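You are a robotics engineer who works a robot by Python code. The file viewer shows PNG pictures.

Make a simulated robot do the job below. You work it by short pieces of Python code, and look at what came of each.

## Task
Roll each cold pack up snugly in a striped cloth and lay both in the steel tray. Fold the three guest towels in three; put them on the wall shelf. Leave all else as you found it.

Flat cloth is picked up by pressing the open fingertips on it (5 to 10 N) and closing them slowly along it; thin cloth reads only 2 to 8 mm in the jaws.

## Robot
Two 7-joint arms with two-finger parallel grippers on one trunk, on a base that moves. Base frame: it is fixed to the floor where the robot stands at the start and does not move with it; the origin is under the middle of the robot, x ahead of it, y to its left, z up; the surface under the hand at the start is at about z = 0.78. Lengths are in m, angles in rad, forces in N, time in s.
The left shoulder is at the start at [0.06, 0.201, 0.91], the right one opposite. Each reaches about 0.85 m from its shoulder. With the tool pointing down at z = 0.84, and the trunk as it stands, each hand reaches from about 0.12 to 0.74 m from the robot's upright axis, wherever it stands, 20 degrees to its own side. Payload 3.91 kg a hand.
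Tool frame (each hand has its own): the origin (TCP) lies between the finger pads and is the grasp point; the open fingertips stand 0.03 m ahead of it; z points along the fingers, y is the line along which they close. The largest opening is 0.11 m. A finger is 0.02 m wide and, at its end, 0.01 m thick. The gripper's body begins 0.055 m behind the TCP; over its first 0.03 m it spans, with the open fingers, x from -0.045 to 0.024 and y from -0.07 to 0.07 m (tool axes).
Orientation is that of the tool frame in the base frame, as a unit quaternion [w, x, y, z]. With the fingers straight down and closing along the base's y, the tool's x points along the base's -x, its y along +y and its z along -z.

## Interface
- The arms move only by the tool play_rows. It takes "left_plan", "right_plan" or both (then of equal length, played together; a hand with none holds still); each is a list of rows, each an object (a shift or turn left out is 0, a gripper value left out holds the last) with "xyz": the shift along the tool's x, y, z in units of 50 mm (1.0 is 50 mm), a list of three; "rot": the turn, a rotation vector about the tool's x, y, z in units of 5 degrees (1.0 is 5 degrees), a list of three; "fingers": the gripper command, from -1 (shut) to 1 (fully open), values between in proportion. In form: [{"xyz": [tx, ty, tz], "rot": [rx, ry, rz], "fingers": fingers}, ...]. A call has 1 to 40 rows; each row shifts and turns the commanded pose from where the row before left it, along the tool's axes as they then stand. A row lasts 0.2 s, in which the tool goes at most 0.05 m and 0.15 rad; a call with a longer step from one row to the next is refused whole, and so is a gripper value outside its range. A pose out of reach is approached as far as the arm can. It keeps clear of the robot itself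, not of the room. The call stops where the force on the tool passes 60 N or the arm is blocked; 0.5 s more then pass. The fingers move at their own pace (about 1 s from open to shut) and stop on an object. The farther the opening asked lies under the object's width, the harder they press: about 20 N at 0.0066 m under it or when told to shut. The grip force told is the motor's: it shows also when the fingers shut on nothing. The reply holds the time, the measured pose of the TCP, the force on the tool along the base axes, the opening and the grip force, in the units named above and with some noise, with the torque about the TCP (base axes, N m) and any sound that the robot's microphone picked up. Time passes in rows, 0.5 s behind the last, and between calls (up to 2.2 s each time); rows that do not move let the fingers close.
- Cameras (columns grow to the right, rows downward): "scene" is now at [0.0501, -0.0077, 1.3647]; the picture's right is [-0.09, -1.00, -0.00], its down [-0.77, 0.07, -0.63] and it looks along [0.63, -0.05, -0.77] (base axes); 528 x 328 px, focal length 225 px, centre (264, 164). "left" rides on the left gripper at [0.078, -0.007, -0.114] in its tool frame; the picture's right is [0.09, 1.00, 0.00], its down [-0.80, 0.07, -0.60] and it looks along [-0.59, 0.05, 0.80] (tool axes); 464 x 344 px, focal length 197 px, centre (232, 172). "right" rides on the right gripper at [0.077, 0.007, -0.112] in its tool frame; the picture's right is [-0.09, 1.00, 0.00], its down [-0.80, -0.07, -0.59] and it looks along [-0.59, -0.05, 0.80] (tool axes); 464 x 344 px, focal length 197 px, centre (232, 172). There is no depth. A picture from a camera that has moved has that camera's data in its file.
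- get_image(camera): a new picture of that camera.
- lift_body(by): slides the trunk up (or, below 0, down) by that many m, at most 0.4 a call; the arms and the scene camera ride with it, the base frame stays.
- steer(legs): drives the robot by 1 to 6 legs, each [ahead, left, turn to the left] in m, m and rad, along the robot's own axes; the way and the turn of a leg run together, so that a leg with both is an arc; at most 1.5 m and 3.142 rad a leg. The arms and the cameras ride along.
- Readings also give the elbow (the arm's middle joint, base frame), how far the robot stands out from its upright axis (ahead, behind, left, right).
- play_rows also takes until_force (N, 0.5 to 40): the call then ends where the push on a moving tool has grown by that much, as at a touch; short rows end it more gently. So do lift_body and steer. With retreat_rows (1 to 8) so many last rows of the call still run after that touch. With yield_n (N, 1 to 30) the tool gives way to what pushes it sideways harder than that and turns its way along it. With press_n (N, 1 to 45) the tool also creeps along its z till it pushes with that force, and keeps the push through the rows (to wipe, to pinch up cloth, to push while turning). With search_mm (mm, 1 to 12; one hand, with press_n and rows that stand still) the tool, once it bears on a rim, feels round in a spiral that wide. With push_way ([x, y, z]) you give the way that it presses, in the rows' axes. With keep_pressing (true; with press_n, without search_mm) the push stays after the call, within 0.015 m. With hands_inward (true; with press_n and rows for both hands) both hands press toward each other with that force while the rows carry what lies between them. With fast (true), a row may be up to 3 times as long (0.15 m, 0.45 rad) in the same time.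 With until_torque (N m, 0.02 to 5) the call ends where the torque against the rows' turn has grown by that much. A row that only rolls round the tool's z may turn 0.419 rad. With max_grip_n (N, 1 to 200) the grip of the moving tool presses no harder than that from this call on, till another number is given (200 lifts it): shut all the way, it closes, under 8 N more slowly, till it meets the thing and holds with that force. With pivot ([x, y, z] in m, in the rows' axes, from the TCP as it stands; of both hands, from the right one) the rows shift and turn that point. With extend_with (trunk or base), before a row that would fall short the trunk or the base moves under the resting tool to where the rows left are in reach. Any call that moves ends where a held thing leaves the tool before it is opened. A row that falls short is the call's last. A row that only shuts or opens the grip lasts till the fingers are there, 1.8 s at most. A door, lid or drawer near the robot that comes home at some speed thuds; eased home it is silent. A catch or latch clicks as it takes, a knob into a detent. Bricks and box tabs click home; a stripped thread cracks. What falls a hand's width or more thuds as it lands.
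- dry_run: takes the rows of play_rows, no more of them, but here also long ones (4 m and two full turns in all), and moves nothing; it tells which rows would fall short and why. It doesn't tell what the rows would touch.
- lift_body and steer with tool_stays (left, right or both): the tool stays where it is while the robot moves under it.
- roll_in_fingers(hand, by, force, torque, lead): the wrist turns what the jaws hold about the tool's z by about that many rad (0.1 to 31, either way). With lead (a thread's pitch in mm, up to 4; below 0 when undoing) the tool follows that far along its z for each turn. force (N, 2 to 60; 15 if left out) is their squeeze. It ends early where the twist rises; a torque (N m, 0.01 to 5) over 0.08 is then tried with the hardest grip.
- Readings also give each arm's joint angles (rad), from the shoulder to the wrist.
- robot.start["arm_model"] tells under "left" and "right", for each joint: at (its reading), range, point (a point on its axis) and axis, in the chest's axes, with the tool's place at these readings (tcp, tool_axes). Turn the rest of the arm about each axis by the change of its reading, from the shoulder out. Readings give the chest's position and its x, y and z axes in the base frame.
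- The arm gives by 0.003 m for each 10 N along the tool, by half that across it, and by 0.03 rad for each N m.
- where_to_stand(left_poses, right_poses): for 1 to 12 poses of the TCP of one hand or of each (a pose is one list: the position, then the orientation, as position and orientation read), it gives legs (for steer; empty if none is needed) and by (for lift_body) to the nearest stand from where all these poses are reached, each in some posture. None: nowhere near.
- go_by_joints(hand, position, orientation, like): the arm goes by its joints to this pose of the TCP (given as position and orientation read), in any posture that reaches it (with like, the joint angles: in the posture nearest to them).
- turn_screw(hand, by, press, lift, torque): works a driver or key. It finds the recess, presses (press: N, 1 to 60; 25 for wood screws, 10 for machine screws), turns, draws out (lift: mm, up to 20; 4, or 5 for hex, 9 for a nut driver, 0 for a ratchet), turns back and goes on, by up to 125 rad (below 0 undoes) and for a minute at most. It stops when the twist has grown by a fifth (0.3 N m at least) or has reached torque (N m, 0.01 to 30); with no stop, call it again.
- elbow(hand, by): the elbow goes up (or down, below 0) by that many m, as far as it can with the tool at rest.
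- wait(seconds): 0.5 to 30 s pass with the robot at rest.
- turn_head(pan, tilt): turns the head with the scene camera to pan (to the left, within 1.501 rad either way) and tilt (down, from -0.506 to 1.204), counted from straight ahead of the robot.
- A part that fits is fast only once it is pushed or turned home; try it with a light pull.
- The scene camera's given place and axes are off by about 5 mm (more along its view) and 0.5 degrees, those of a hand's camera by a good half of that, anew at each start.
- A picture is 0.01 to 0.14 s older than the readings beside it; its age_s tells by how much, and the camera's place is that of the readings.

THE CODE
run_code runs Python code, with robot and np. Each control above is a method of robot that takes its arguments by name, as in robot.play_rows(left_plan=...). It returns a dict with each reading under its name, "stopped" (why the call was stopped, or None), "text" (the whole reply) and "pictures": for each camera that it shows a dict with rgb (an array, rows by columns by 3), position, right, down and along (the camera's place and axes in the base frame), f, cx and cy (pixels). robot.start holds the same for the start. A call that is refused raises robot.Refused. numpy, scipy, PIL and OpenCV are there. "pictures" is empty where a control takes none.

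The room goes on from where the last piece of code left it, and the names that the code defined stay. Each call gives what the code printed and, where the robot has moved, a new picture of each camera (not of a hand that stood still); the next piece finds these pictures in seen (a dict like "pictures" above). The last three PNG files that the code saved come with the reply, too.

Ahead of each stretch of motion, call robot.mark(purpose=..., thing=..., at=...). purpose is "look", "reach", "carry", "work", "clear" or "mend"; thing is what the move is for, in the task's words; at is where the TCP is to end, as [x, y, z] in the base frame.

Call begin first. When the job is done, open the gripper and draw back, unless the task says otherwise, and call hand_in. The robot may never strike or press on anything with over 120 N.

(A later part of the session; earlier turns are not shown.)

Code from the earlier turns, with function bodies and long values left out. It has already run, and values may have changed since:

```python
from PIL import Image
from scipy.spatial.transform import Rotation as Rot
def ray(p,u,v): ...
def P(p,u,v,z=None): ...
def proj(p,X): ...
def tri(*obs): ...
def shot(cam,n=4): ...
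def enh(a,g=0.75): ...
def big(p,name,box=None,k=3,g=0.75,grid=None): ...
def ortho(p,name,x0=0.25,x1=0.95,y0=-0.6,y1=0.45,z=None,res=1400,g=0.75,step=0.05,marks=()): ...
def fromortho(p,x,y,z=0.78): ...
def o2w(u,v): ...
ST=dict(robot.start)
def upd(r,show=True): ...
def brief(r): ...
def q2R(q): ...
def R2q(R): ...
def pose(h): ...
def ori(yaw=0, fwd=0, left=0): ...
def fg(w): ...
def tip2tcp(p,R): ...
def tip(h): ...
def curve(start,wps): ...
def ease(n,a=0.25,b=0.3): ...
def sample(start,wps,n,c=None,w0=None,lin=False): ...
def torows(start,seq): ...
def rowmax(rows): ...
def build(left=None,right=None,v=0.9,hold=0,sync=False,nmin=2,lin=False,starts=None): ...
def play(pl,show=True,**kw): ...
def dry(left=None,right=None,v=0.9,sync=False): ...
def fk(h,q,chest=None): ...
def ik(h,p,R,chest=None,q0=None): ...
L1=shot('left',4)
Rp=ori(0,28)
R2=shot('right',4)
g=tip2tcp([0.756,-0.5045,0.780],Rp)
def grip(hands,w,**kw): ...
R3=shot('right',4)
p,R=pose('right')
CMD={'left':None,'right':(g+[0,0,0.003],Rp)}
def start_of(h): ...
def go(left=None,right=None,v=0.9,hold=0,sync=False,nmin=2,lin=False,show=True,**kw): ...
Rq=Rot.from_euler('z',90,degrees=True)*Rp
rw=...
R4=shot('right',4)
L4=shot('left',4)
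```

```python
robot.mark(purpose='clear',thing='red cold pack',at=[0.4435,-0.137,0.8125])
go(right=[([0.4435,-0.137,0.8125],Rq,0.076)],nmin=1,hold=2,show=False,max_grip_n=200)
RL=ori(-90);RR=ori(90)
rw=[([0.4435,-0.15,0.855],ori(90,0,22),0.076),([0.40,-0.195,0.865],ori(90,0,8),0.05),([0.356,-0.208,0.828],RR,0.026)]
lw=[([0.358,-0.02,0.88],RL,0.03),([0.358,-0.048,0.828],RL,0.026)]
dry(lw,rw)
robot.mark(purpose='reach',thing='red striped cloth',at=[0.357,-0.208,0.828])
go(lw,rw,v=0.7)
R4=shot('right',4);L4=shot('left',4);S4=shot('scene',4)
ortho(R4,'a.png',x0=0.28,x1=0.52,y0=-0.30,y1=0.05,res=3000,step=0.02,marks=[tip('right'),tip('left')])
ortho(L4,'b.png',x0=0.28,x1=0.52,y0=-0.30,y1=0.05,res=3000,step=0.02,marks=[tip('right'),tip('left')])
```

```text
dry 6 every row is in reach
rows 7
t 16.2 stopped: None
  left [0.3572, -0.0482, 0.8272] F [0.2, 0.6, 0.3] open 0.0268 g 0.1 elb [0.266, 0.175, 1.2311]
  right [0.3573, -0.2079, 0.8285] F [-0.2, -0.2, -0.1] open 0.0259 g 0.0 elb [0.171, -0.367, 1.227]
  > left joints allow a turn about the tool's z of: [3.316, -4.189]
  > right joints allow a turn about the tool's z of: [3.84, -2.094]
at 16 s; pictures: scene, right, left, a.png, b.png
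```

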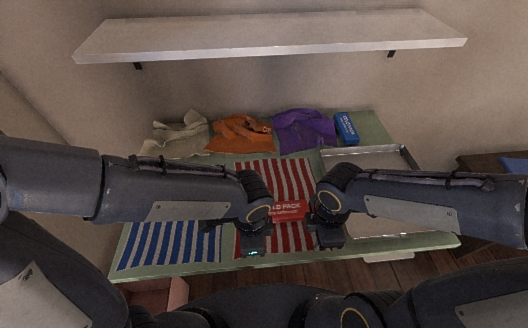

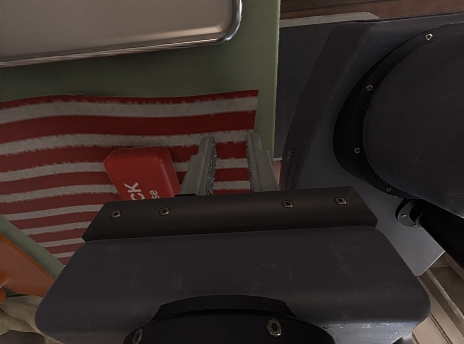

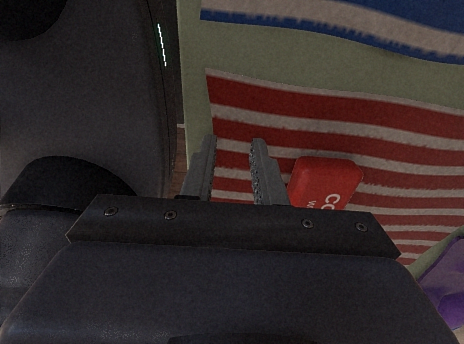

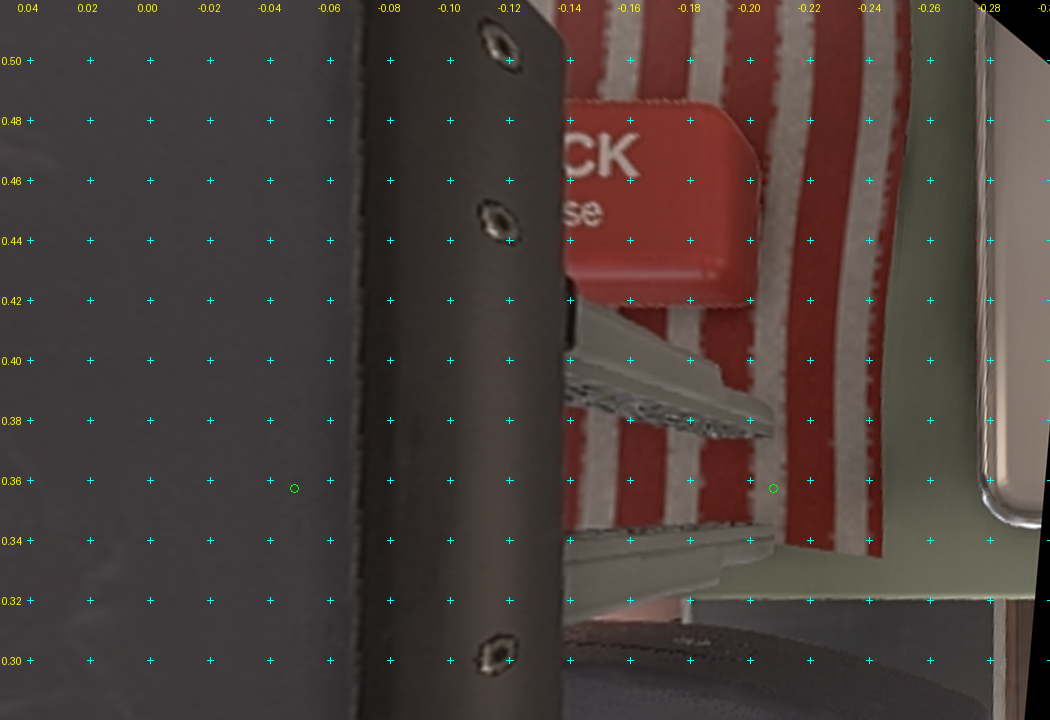

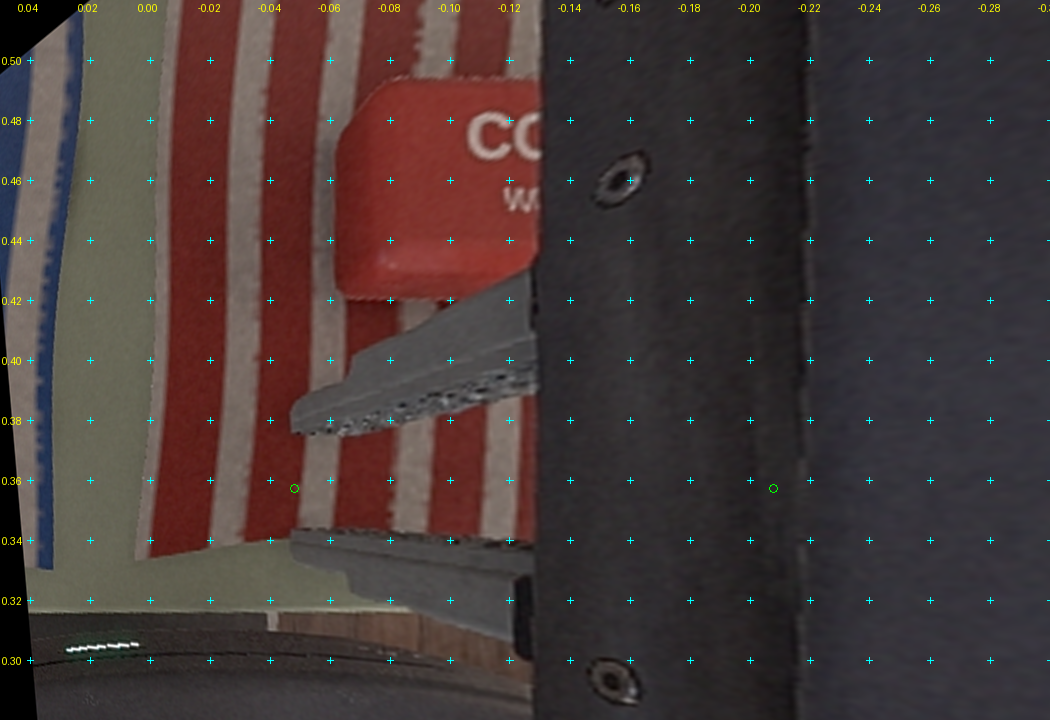

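```python
def press_close(hands,w0,shift=None,N=7,pre=4,step=0.0035,post=5):
    # shift: dict hand->base vector to travel while closing
    ws=[w0]
    while ws[-1]-step>0.0121: ws.append(ws[-1]-step)
    ws=ws[1:]+[0.0]
    pl={}
    for h in hands:
        p,R=start_of(h); rows=[{'xyz':[0,0,0]} for i in range(pre)]; last=w0
        sh=np.zeros(3) if shift is None else np.array(shift[h],float)
        for w in ws:
            fr=(last-w)/w0; last=w
            k=1 if w>0 else 2
            for j in range(k):
                rows.append({'xyz':[float(x) for x in R.inv().apply(sh*fr/k)/0.05],'fingers':fg(w)})
        rows+=[{'xyz':[0,0,0]} for i in range(post)]
        pl[h+'_plan']=rows; CMD[h]=None
    return play(pl,press_n=N)
robot.mark(purpose='reach',thing='red striped cloth',at=[0.357,-0.208,0.811])
go([([0.359,-0.048,0.8125],RL)],[([0.356,-0.208,0.8115],RR)],v=0.25)
robot.mark(purpose='work',thing='red striped cloth',at=[0.368,-0.208,0.811])
press_close(['left','right'],0.026,{'left':[0.011,0,0],'right':[0.011,0,0]})
R4=shot('right',4);L4=shot('left',4)
big(R4,'a.png',(90,60,330,220),5,g=0.6);big(L4,'b.png',(130,50,380,220),5,g=0.6)
```

```text
rows 2
t 17.0 stopped: None
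  left [0.359, -0.0481, 0.8119] F [0.1, 0.3, 0.6] open 0.0268 g 0.0 elb [0.275, 0.166, 1.228]
  right [0.3572, -0.2079, 0.8126] F [-0.1, -0.4, 0.1] open 0.0259 g 0.0 elb [0.187, -0.366, 1.227]
  > left joints allow a turn about the tool's z of: [3.316, -4.189]
  > right joints allow a turn about the tool's z of: [3.84, -2.094]
rows 14
t 20.0 stopped: None
  left [0.3696, -0.0484, 0.8116] F [-1.6, -0.8, 7.3] open 0.0019 g 20.4 elb [0.281, 0.165, 1.226]
  right [0.3677, -0.2069, 0.8112] F [-0.9, -0.2, 7.8] open 0.0019 g 20.2 elb [0.199, -0.366, 1.226]
  > left joints allow a turn about the tool's z of: [3.316, -4.189]
  > right joints allow a turn about the tool's z of: [3.84, -2.269]
at 20 s; pictures: scene, right, left, a.png, b.png
```

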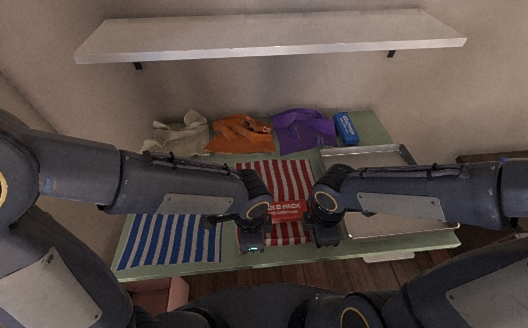

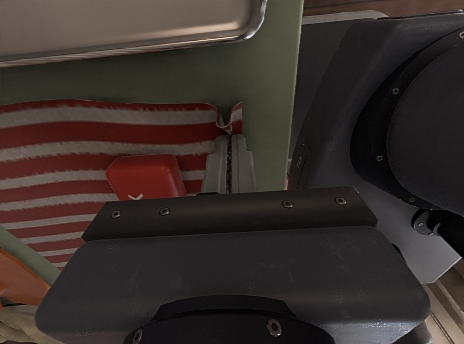

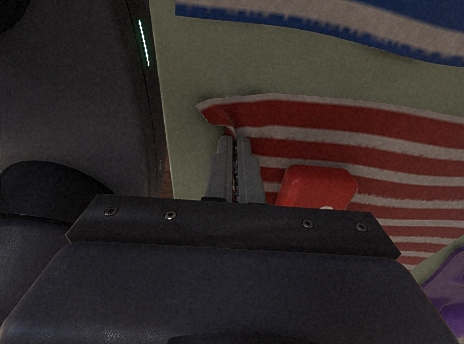

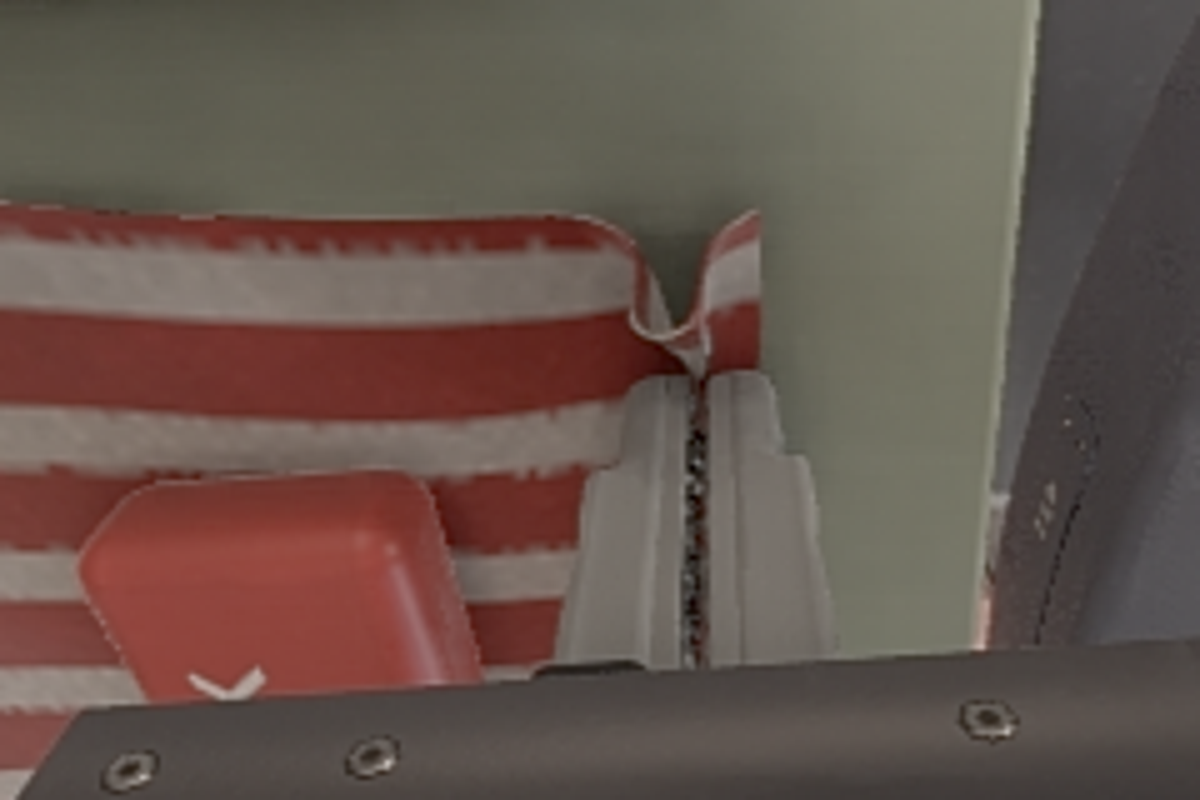

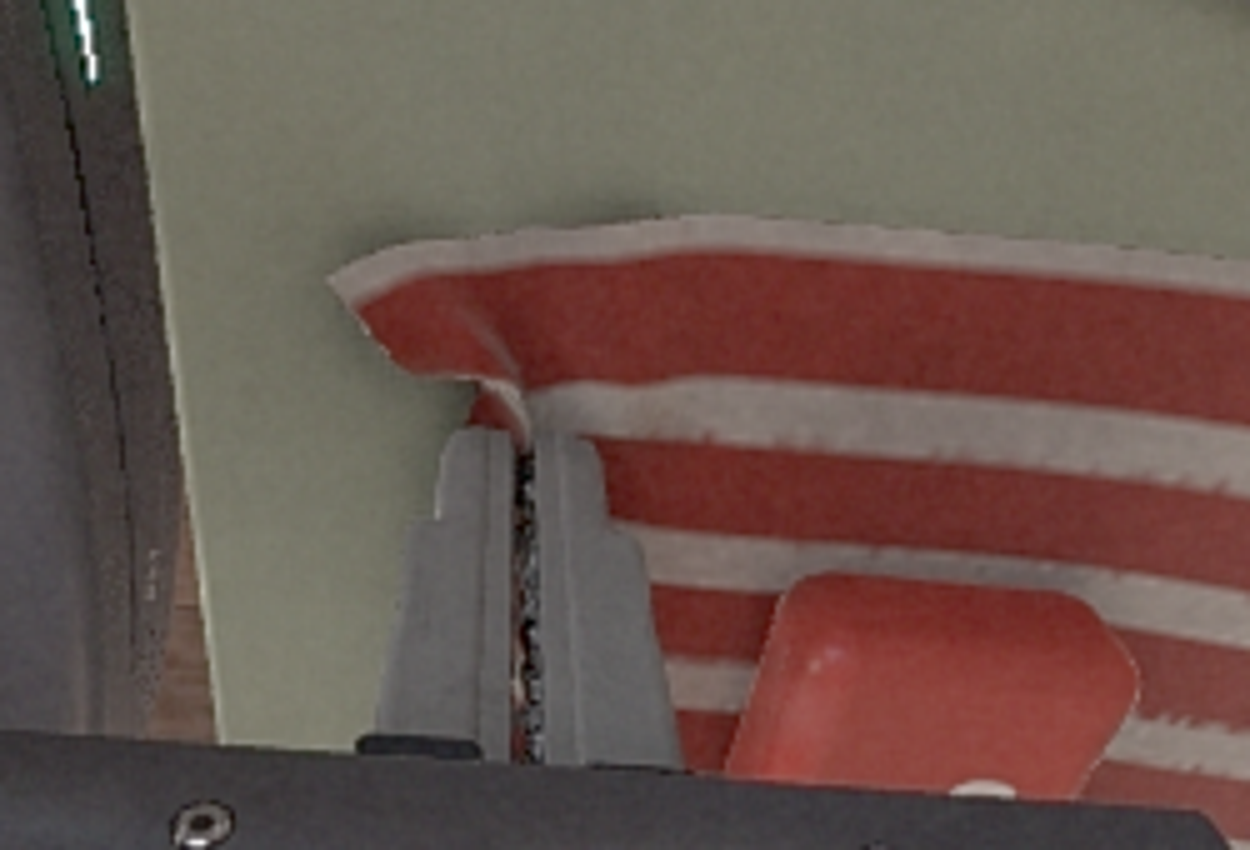

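```python
def both(pts,yl,yr,dxl=0,dxr=0):
    # pts: (tip x, tip z, lean fwd deg[, opening])
    L=[];R_=[]
    for t in pts:
        for lst,y,yaw,dx in((L,yl,-90,dxl),(R_,yr,90,dxr)):
            R=ori(yaw,t[2]); lst.append((tip2tcp([t[0]+dx,y,t[1]],R),R)+tuple(t[3:]))
    return L,R_
pts=[(0.373,0.800,-5),(0.388,0.818,-16),(0.410,0.828,-30),(0.427,0.828,-42),(0.437,0.823,-50)]
lw,rw=both(pts,-0.0485,-0.207,0.001,-0.001)
dry(lw,rw,sync=True)
robot.mark(purpose='work',thing='red striped cloth',at=list(rw[-1][0]))
go(lw,rw,v=0.6,sync=True)
R4=shot('right',4);L4=shot('left',4);S4=shot('scene',4)
big(R4,'a.png',(90,40,400,220),4,g=0.6);big(L4,'b.png',(70,40,380,220),4,g=0.6);big(S4,'c.png',(210,140,350,270),7)
```

```text
dry 9 every row is in reach
rows 13
t 23.1 stopped: None
  left [0.4615, -0.0482, 0.8411] F [-0.1, -0.6, -1.5] open 0.0016 g 20.0 elb [0.422, 0.146, 1.126]
  right [0.4596, -0.2076, 0.8405] F [-0.1, 0.3, -0.2] open 0.0019 g 19.5 elb [0.39, -0.347, 1.14]
  > left joints allow a turn about the tool's z of: [2.793, -4.538]
  > right joints allow a turn about the tool's z of: [5.236, -2.443]
at 23 s; pictures: scene, right, left, a.png, b.png, c.png
```

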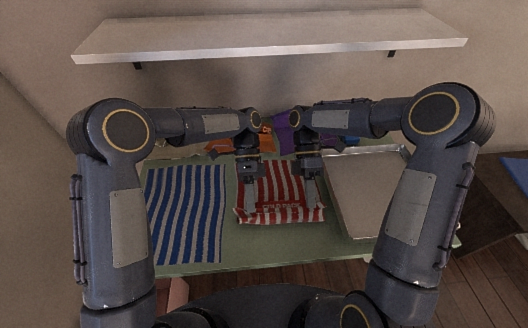

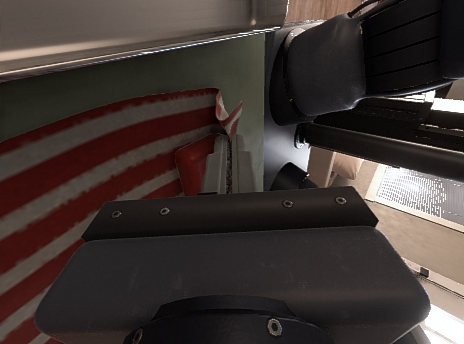

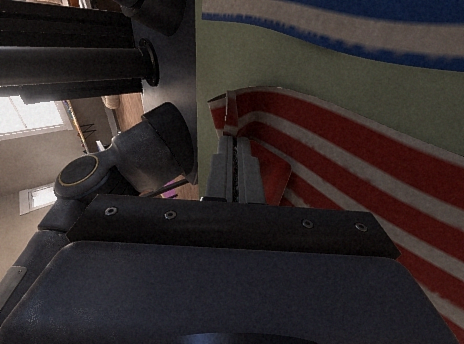

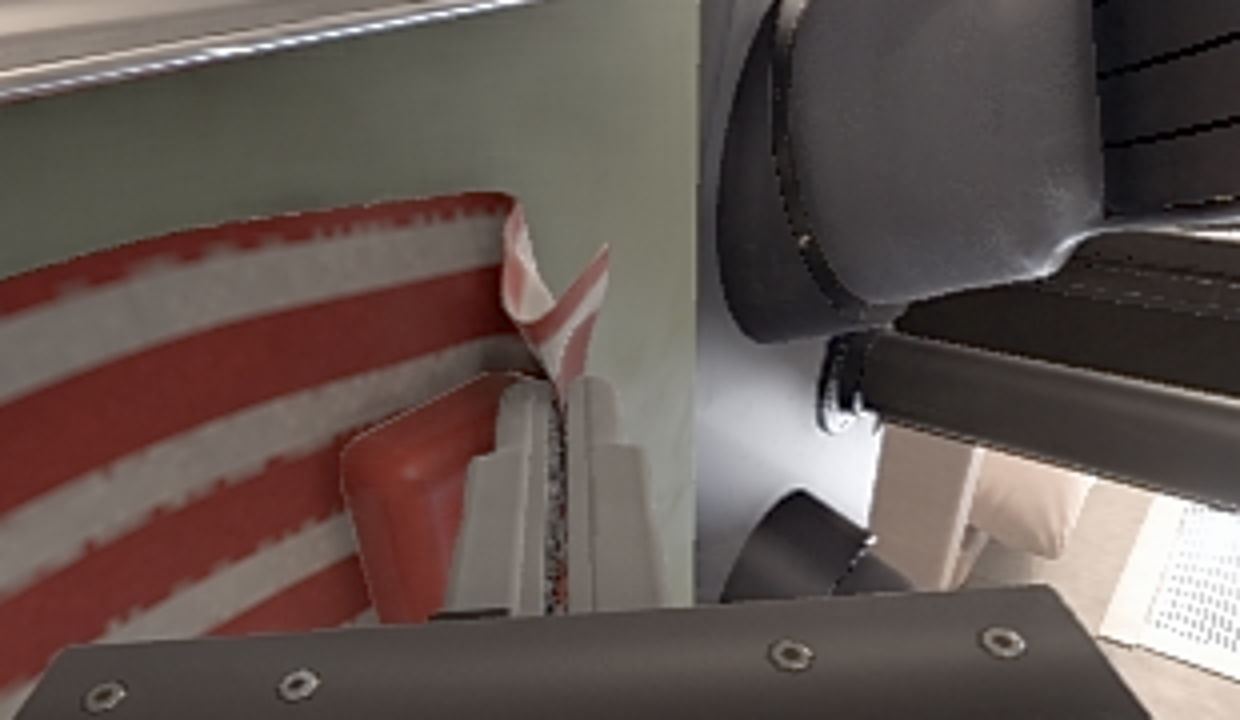

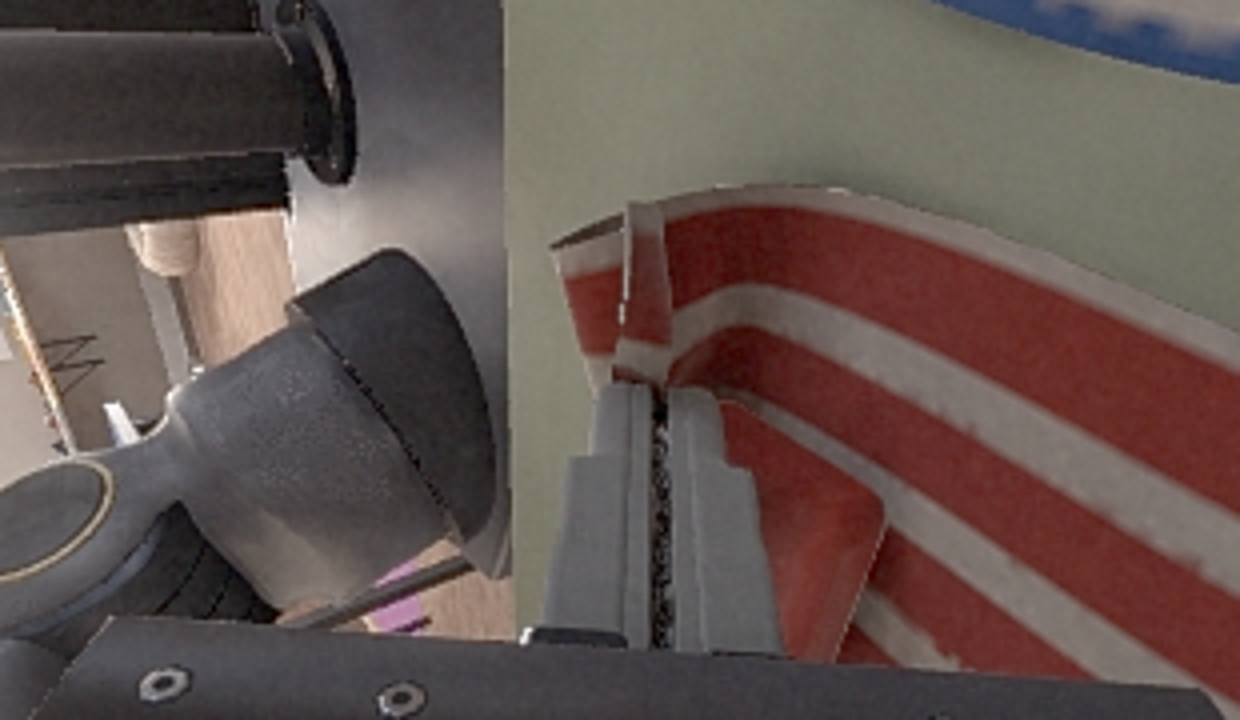

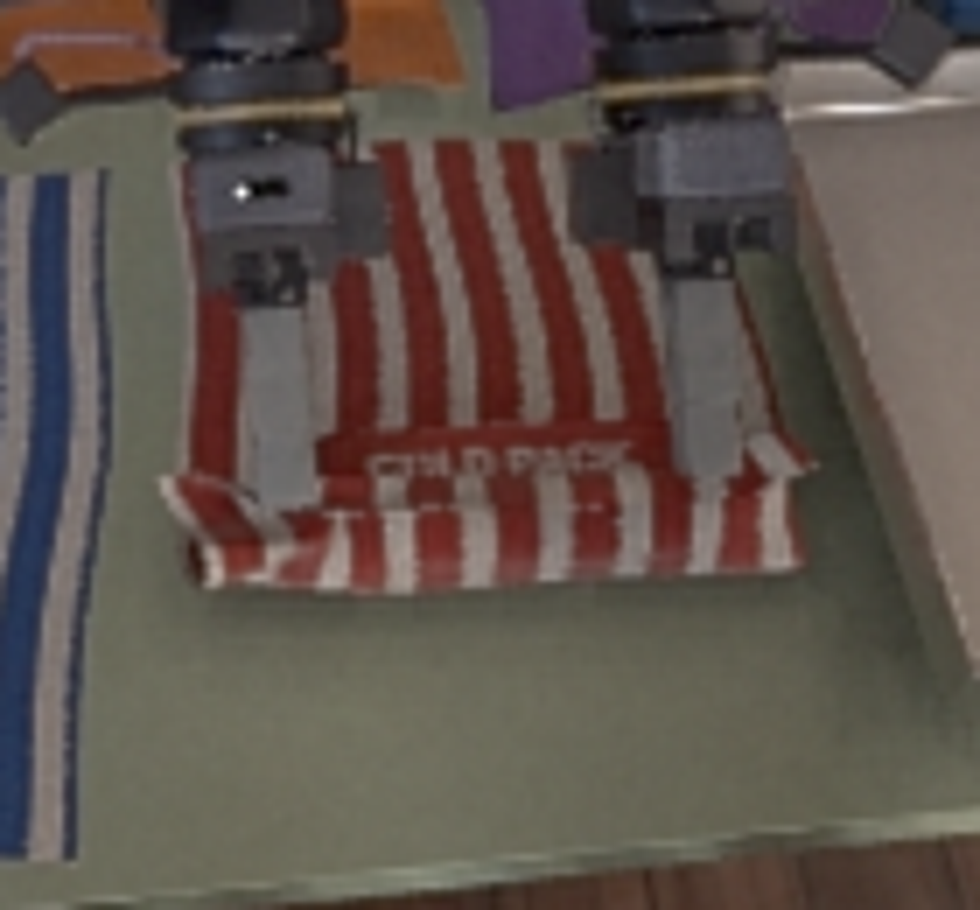

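```python
lw,rw=both([(0.437,0.8235,-50,0.0),(0.436,0.8275,-50,0.018)],-0.0485,-0.207,0.001,-0.001)
robot.mark(purpose='clear',thing='red striped cloth',at=[0.50,-0.207,0.86])
lw,rw=both([(0.437,0.828,-50,0.018)],-0.0485,-0.207,0.001,-0.001)
go(lw,rw,nmin=2,hold=1,show=False)
lw,rw=both([(0.455,0.831,-50),(0.485,0.838,-45)],-0.0485,-0.207,0.001,-0.001)
go(lw,rw,v=0.3,sync=True)
R4=shot('right',4);L4=shot('left',4);S4=shot('scene',4)
big(R4,'a.png',(90,40,400,220),4,g=0.6);big(L4,'b.png',(70,40,380,220),4,g=0.6);big(S4,'c.png',(210,140,350,270),7)
```

```text
rows 5
t 25.7 stopped: None
  left [0.5073, -0.0488, 0.8581] F [0.0, 0.4, -1.5] open 0.0177 g 0.0 elb [0.427, 0.138, 1.12]
  right [0.5059, -0.2078, 0.8571] F [-0.1, -0.8, -0.1] open 0.0179 g 0.1 elb [0.398, -0.339, 1.135]
  > left joints allow a turn about the tool's z of: [2.618, -4.538]
  > right joints allow a turn about the tool's z of: [5.061, -2.269]
at 26 s; pictures: scene, right, left, a.png, b.png, c.png
```

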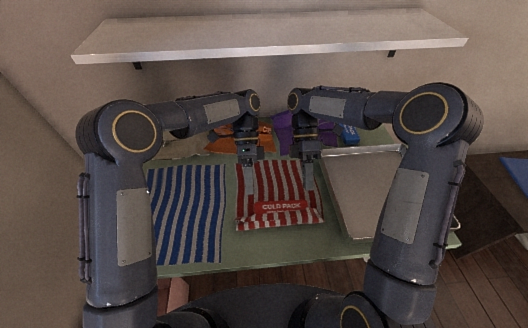

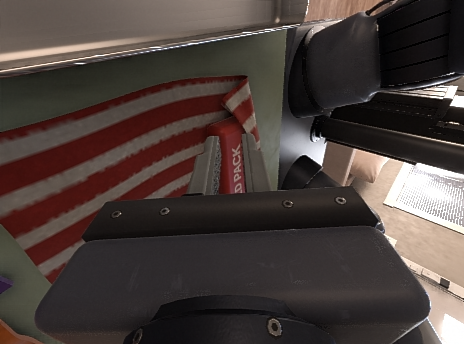

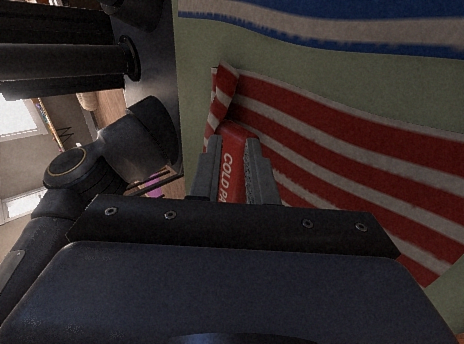

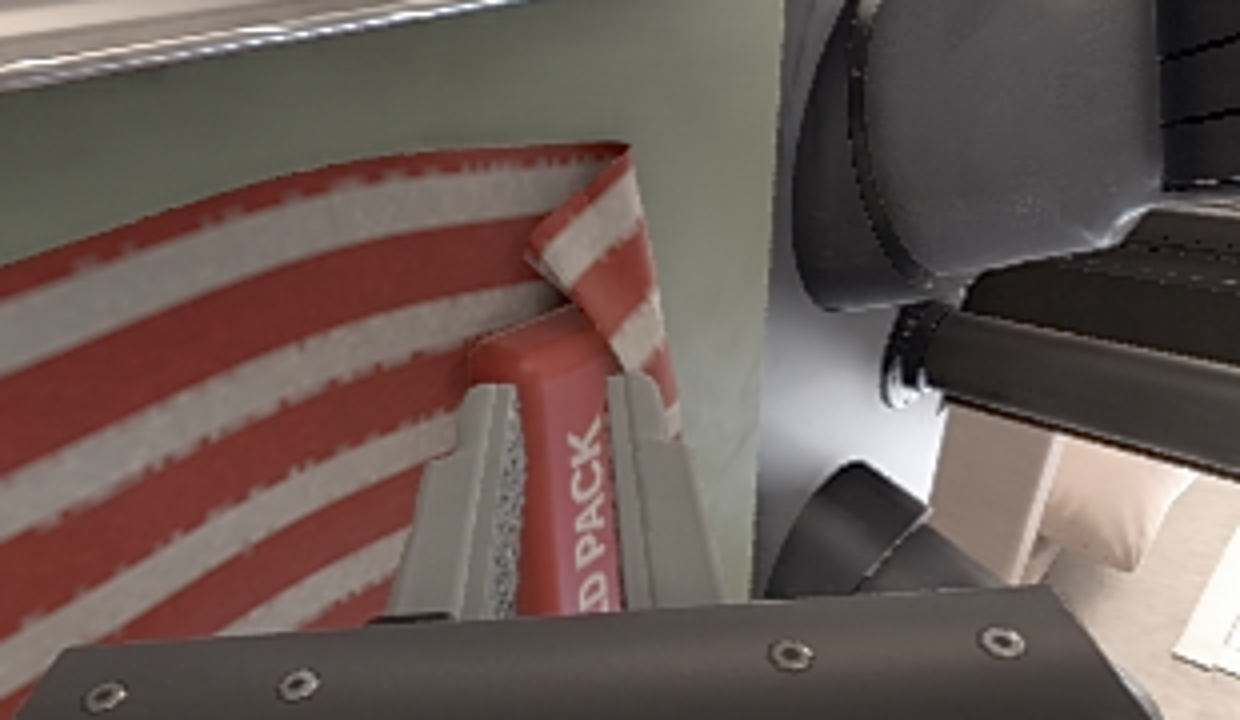

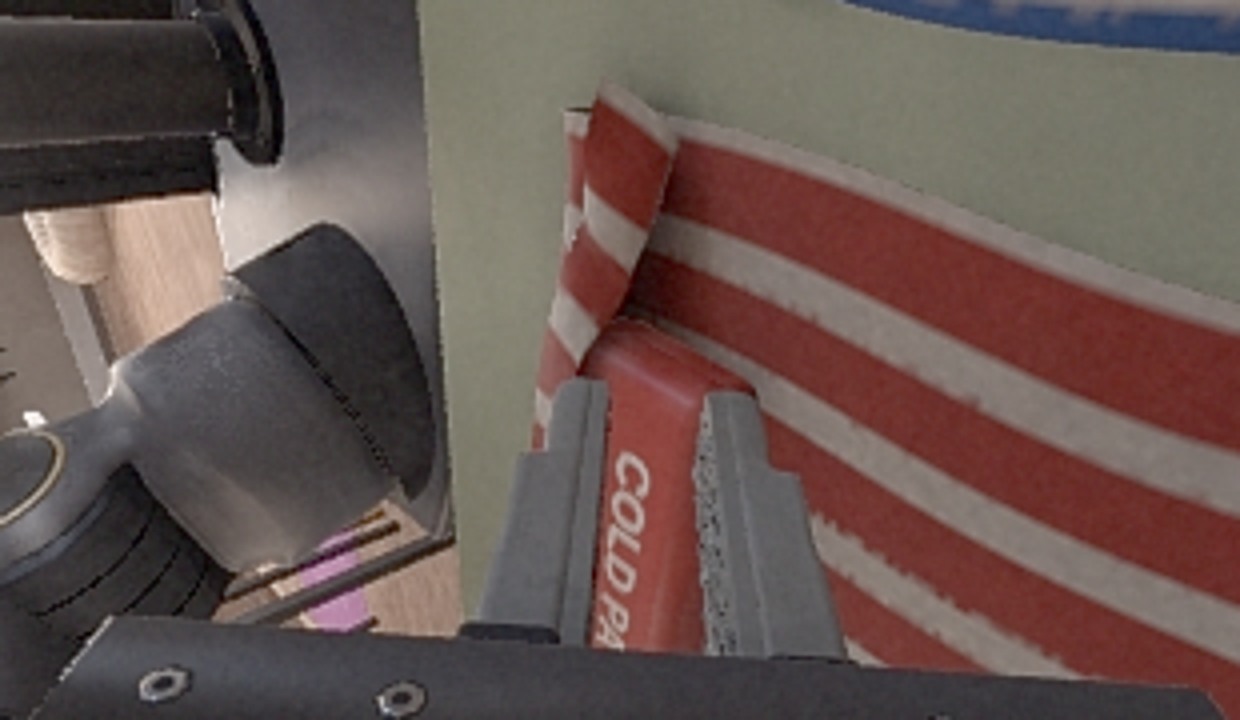

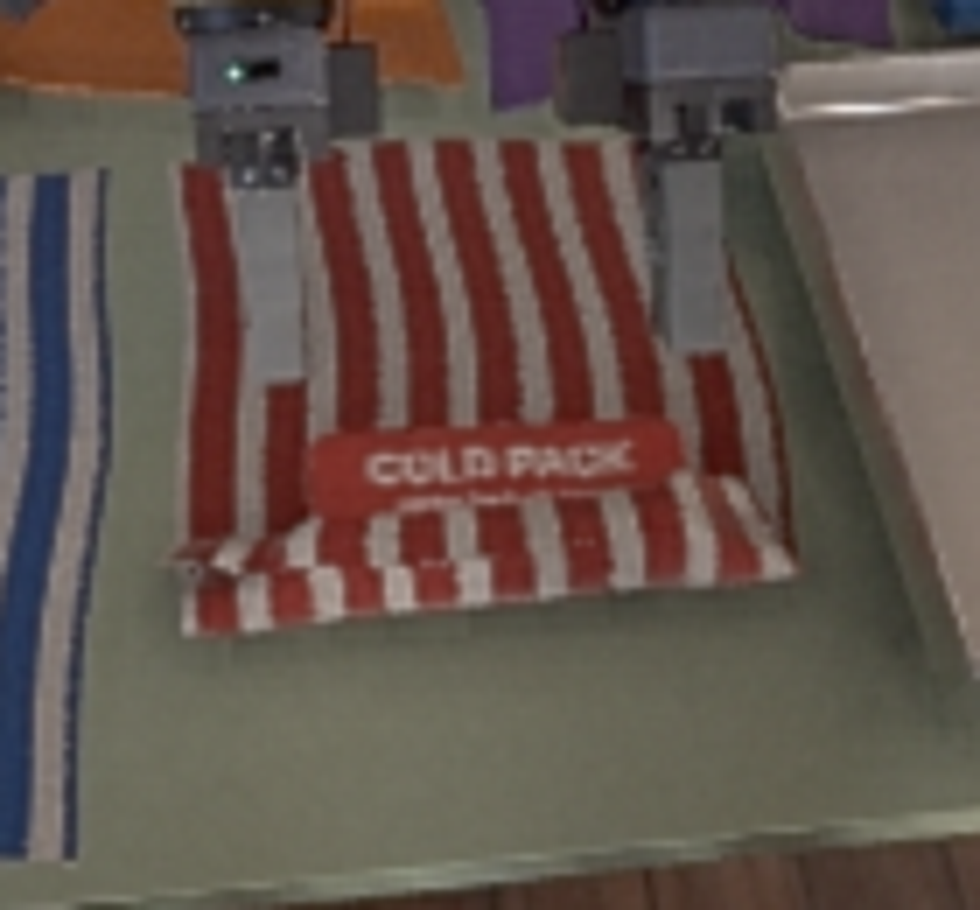

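```python
R5=shot('right',8);L5=shot('left',8);S5=shot('scene',8)
ims=[]
for z in (0.805,0.811):
    a=ortho(R5,None,x0=0.37,x1=0.51,y0=-0.27,y1=0.02,z=z,res=3000,step=0.02,g=0.6)
    b=ortho(L5,None,x0=0.37,x1=0.51,y0=-0.27,y1=0.02,z=z,res=3000,step=0.02,g=0.6)
    c=ortho(S5,None,x0=0.37,x1=0.51,y0=-0.27,y1=0.02,z=z,res=3000,step=0.02,g=0.6)
    Image.fromarray(np.vstack([np.array(i) for i in(a,b,c)])).save('z%d.png'%(z*1000))
print(R5['position'],L5['position'])
```

```text
[ 0.5807 -0.2845  0.9415] [0.5826 0.0295 0.9427]
at 26 s; pictures: z805.png, z811.png
```

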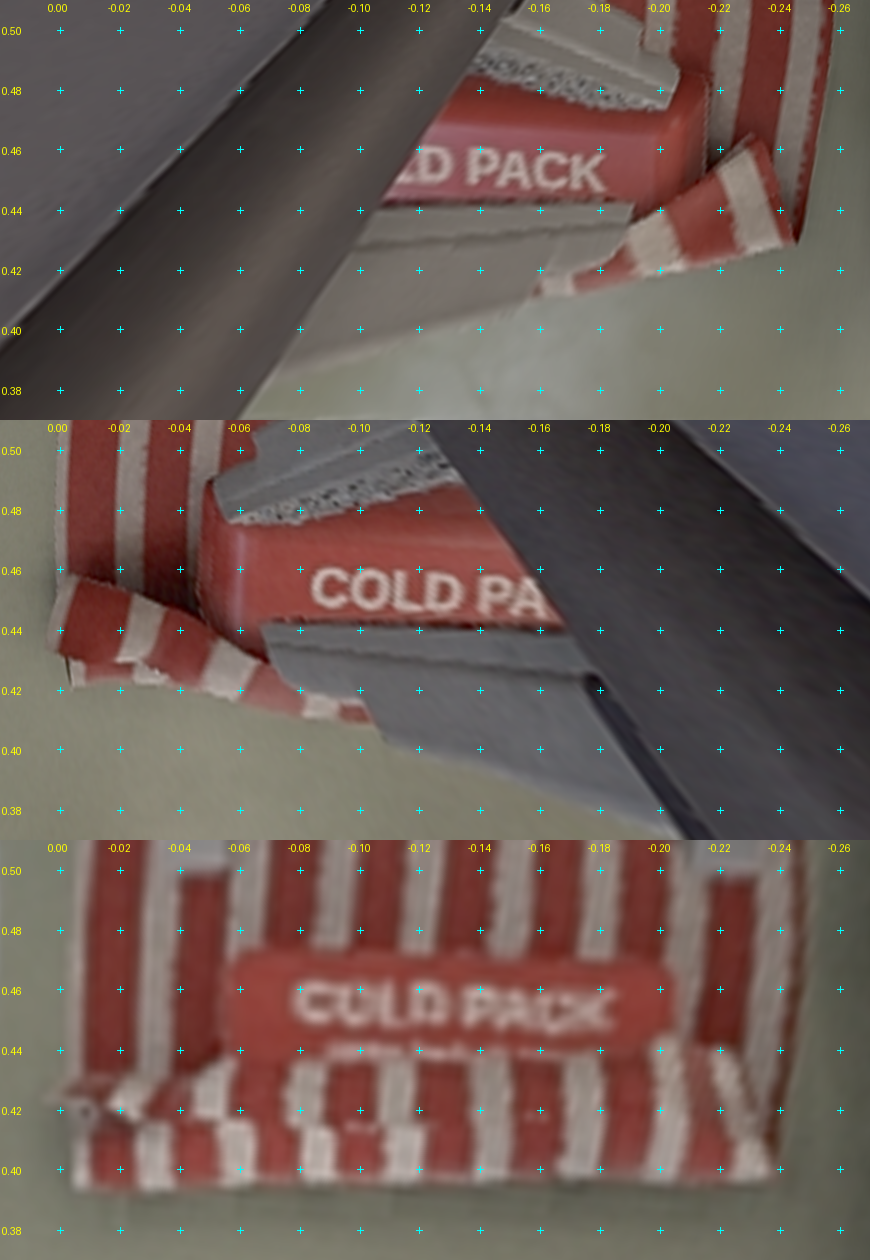

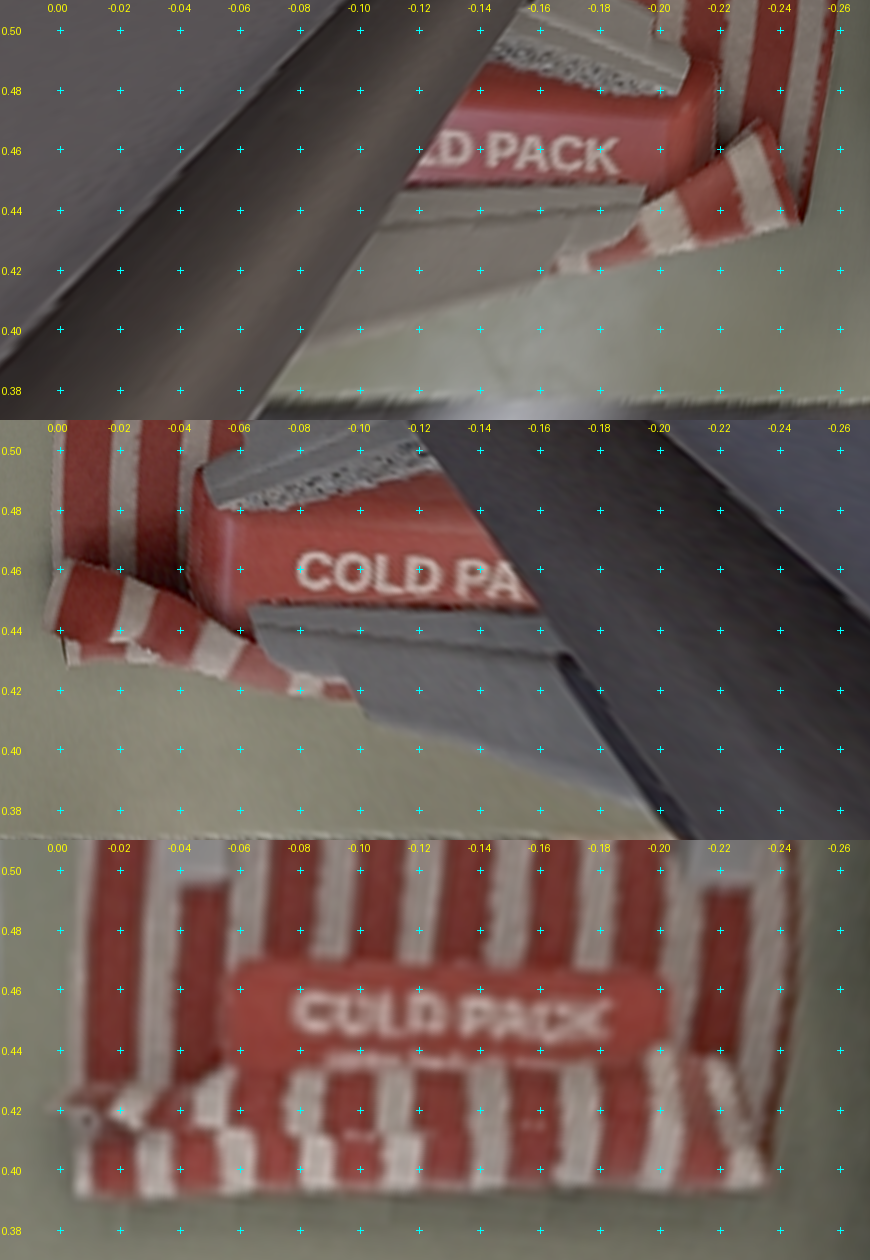

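```python
def both(pts,yl,yr,dxl=0,dxr=0,lean=0):
    L=[];R_=[]
    for t in pts:
        for lst,y,yaw,dx,ln in((L,yl,-90,dxl,-lean),(R_,yr,90,dxr,lean)):
            R=ori(yaw,t[2],ln); lst.append((tip2tcp([t[0]+dx,y,t[1]],R),R)+tuple(t[3:]))
    return L,R_
a=[(0.44,0.838,-30,0.0),(0.392,0.826,-10),(0.382,0.793,0)]
b=[(0.399,0.791,0),(0.403,0.802,0),(0.412,0.810,0),(0.435,0.8100,0),(0.462,0.8105,0),(0.49,0.828,0)]
la,ra=both(a,-0.068,-0.192,lean=8); lb,rb=both(b,-0.068,-0.192,lean=8)
dry(la+lb,ra+rb,sync=True)
robot.mark(purpose='mend',thing='red striped cloth',at=list(rb[-1][0]))
go(la,ra,v=0.9,sync=True,show=False)
go(lb,rb,v=0.25,sync=True)
R4=shot('right',4);L4=shot('left',4);S4=shot('scene',4)
big(R4,'a.png',(90,40,400,220),4,g=0.6);big(L4,'b.png',(70,40,380,220),4,g=0.6);big(S4,'c.png',(210,140,350,270),7)
```

```text
dry 12 every row is in reach
rows 14
t 30.9 stopped: None
  left [0.4902, -0.0632, 0.8565] F [-0.1, 0.2, -0.1] open 0.0 g 15.7 elb [0.317, 0.179, 1.209]
  right [0.4907, -0.1972, 0.8558] F [-0.2, -0.1, -0.2] open 0.0 g 16.2 elb [0.258, -0.368, 1.212]
  > left joints allow a turn about the tool's z of: [2.967, -4.887]
  > right joints allow a turn about the tool's z of: [4.363, -2.618]
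at 31 s; pictures: scene, right, left, a.png, b.png, c.png
```

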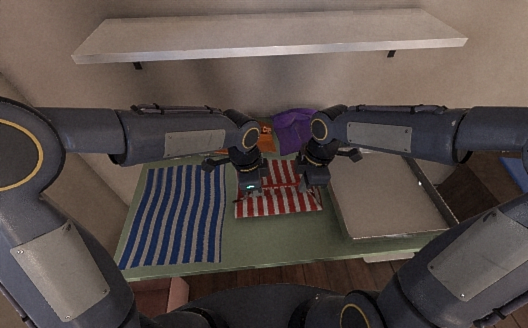

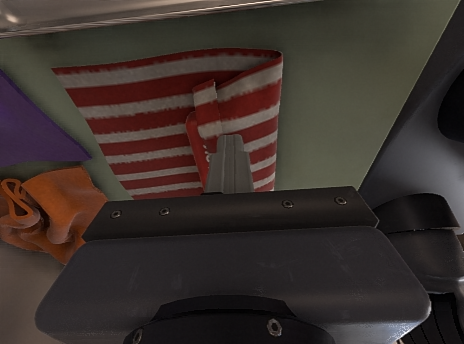

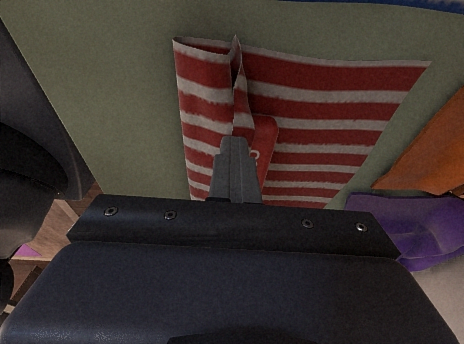

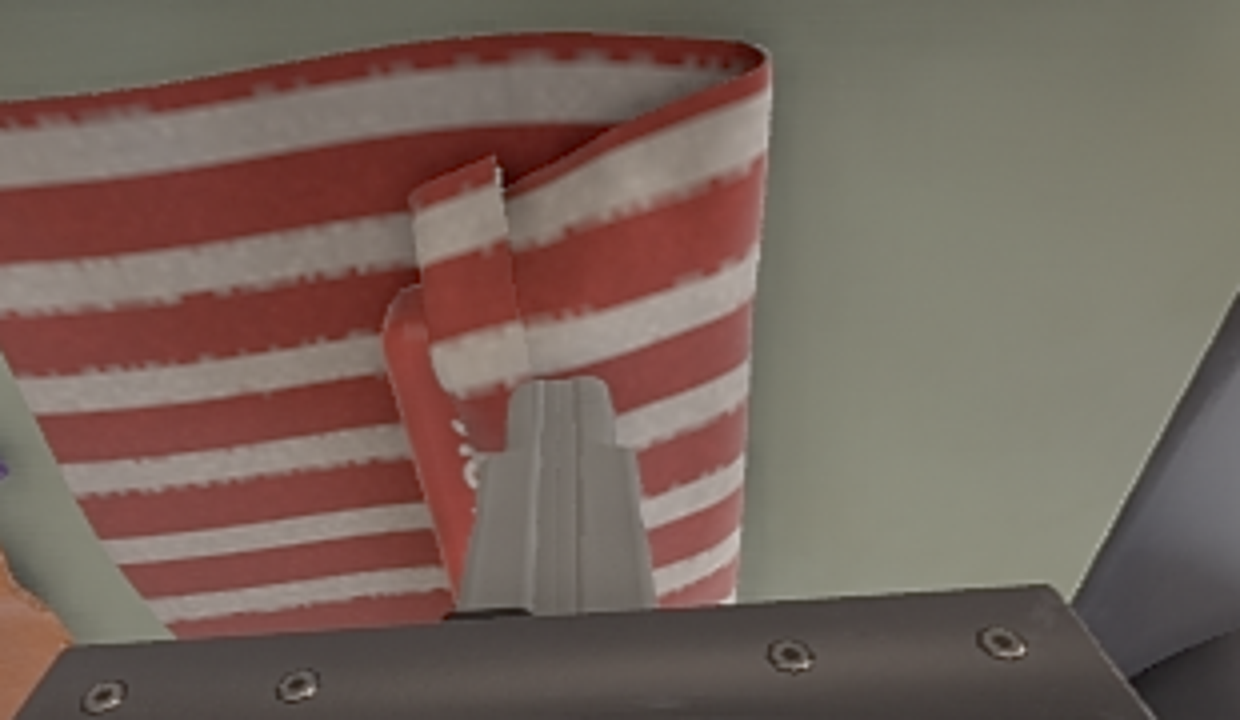

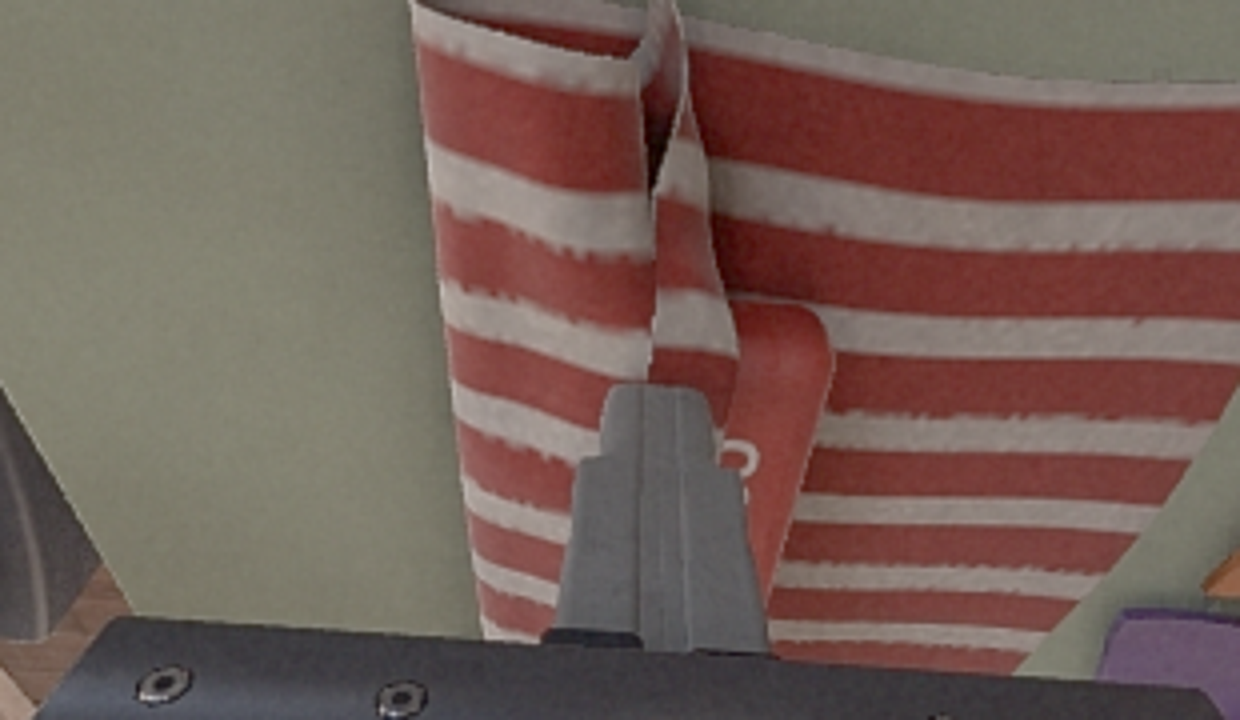

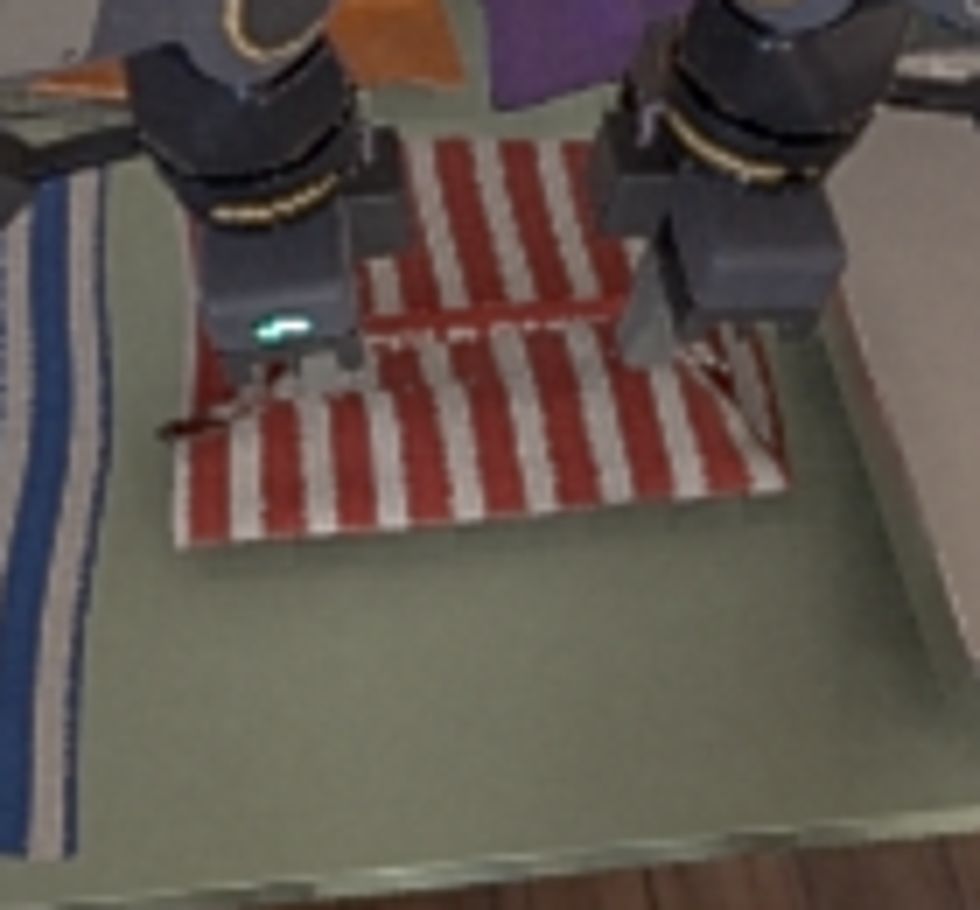

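```python
R6=shot('right',6);L6=shot('left',6);S6=shot('scene',8)
for z in (0.783,0.809):
    ims=[ortho(p,None,x0=0.40,x1=0.68,y0=-0.28,y1=0.03,z=z,res=2200,step=0.02,g=0.6) for p in (L6,R6,S6)]
    Image.fromarray(np.vstack([np.hstack([np.array(ims[0]),np.array(ims[1])]),np.hstack([np.array(ims[2]),0*np.array(ims[2])])])).save('z%d.png'%round(z*1000))
```

```text
at 31 s; pictures: z783.png, z809.png
```

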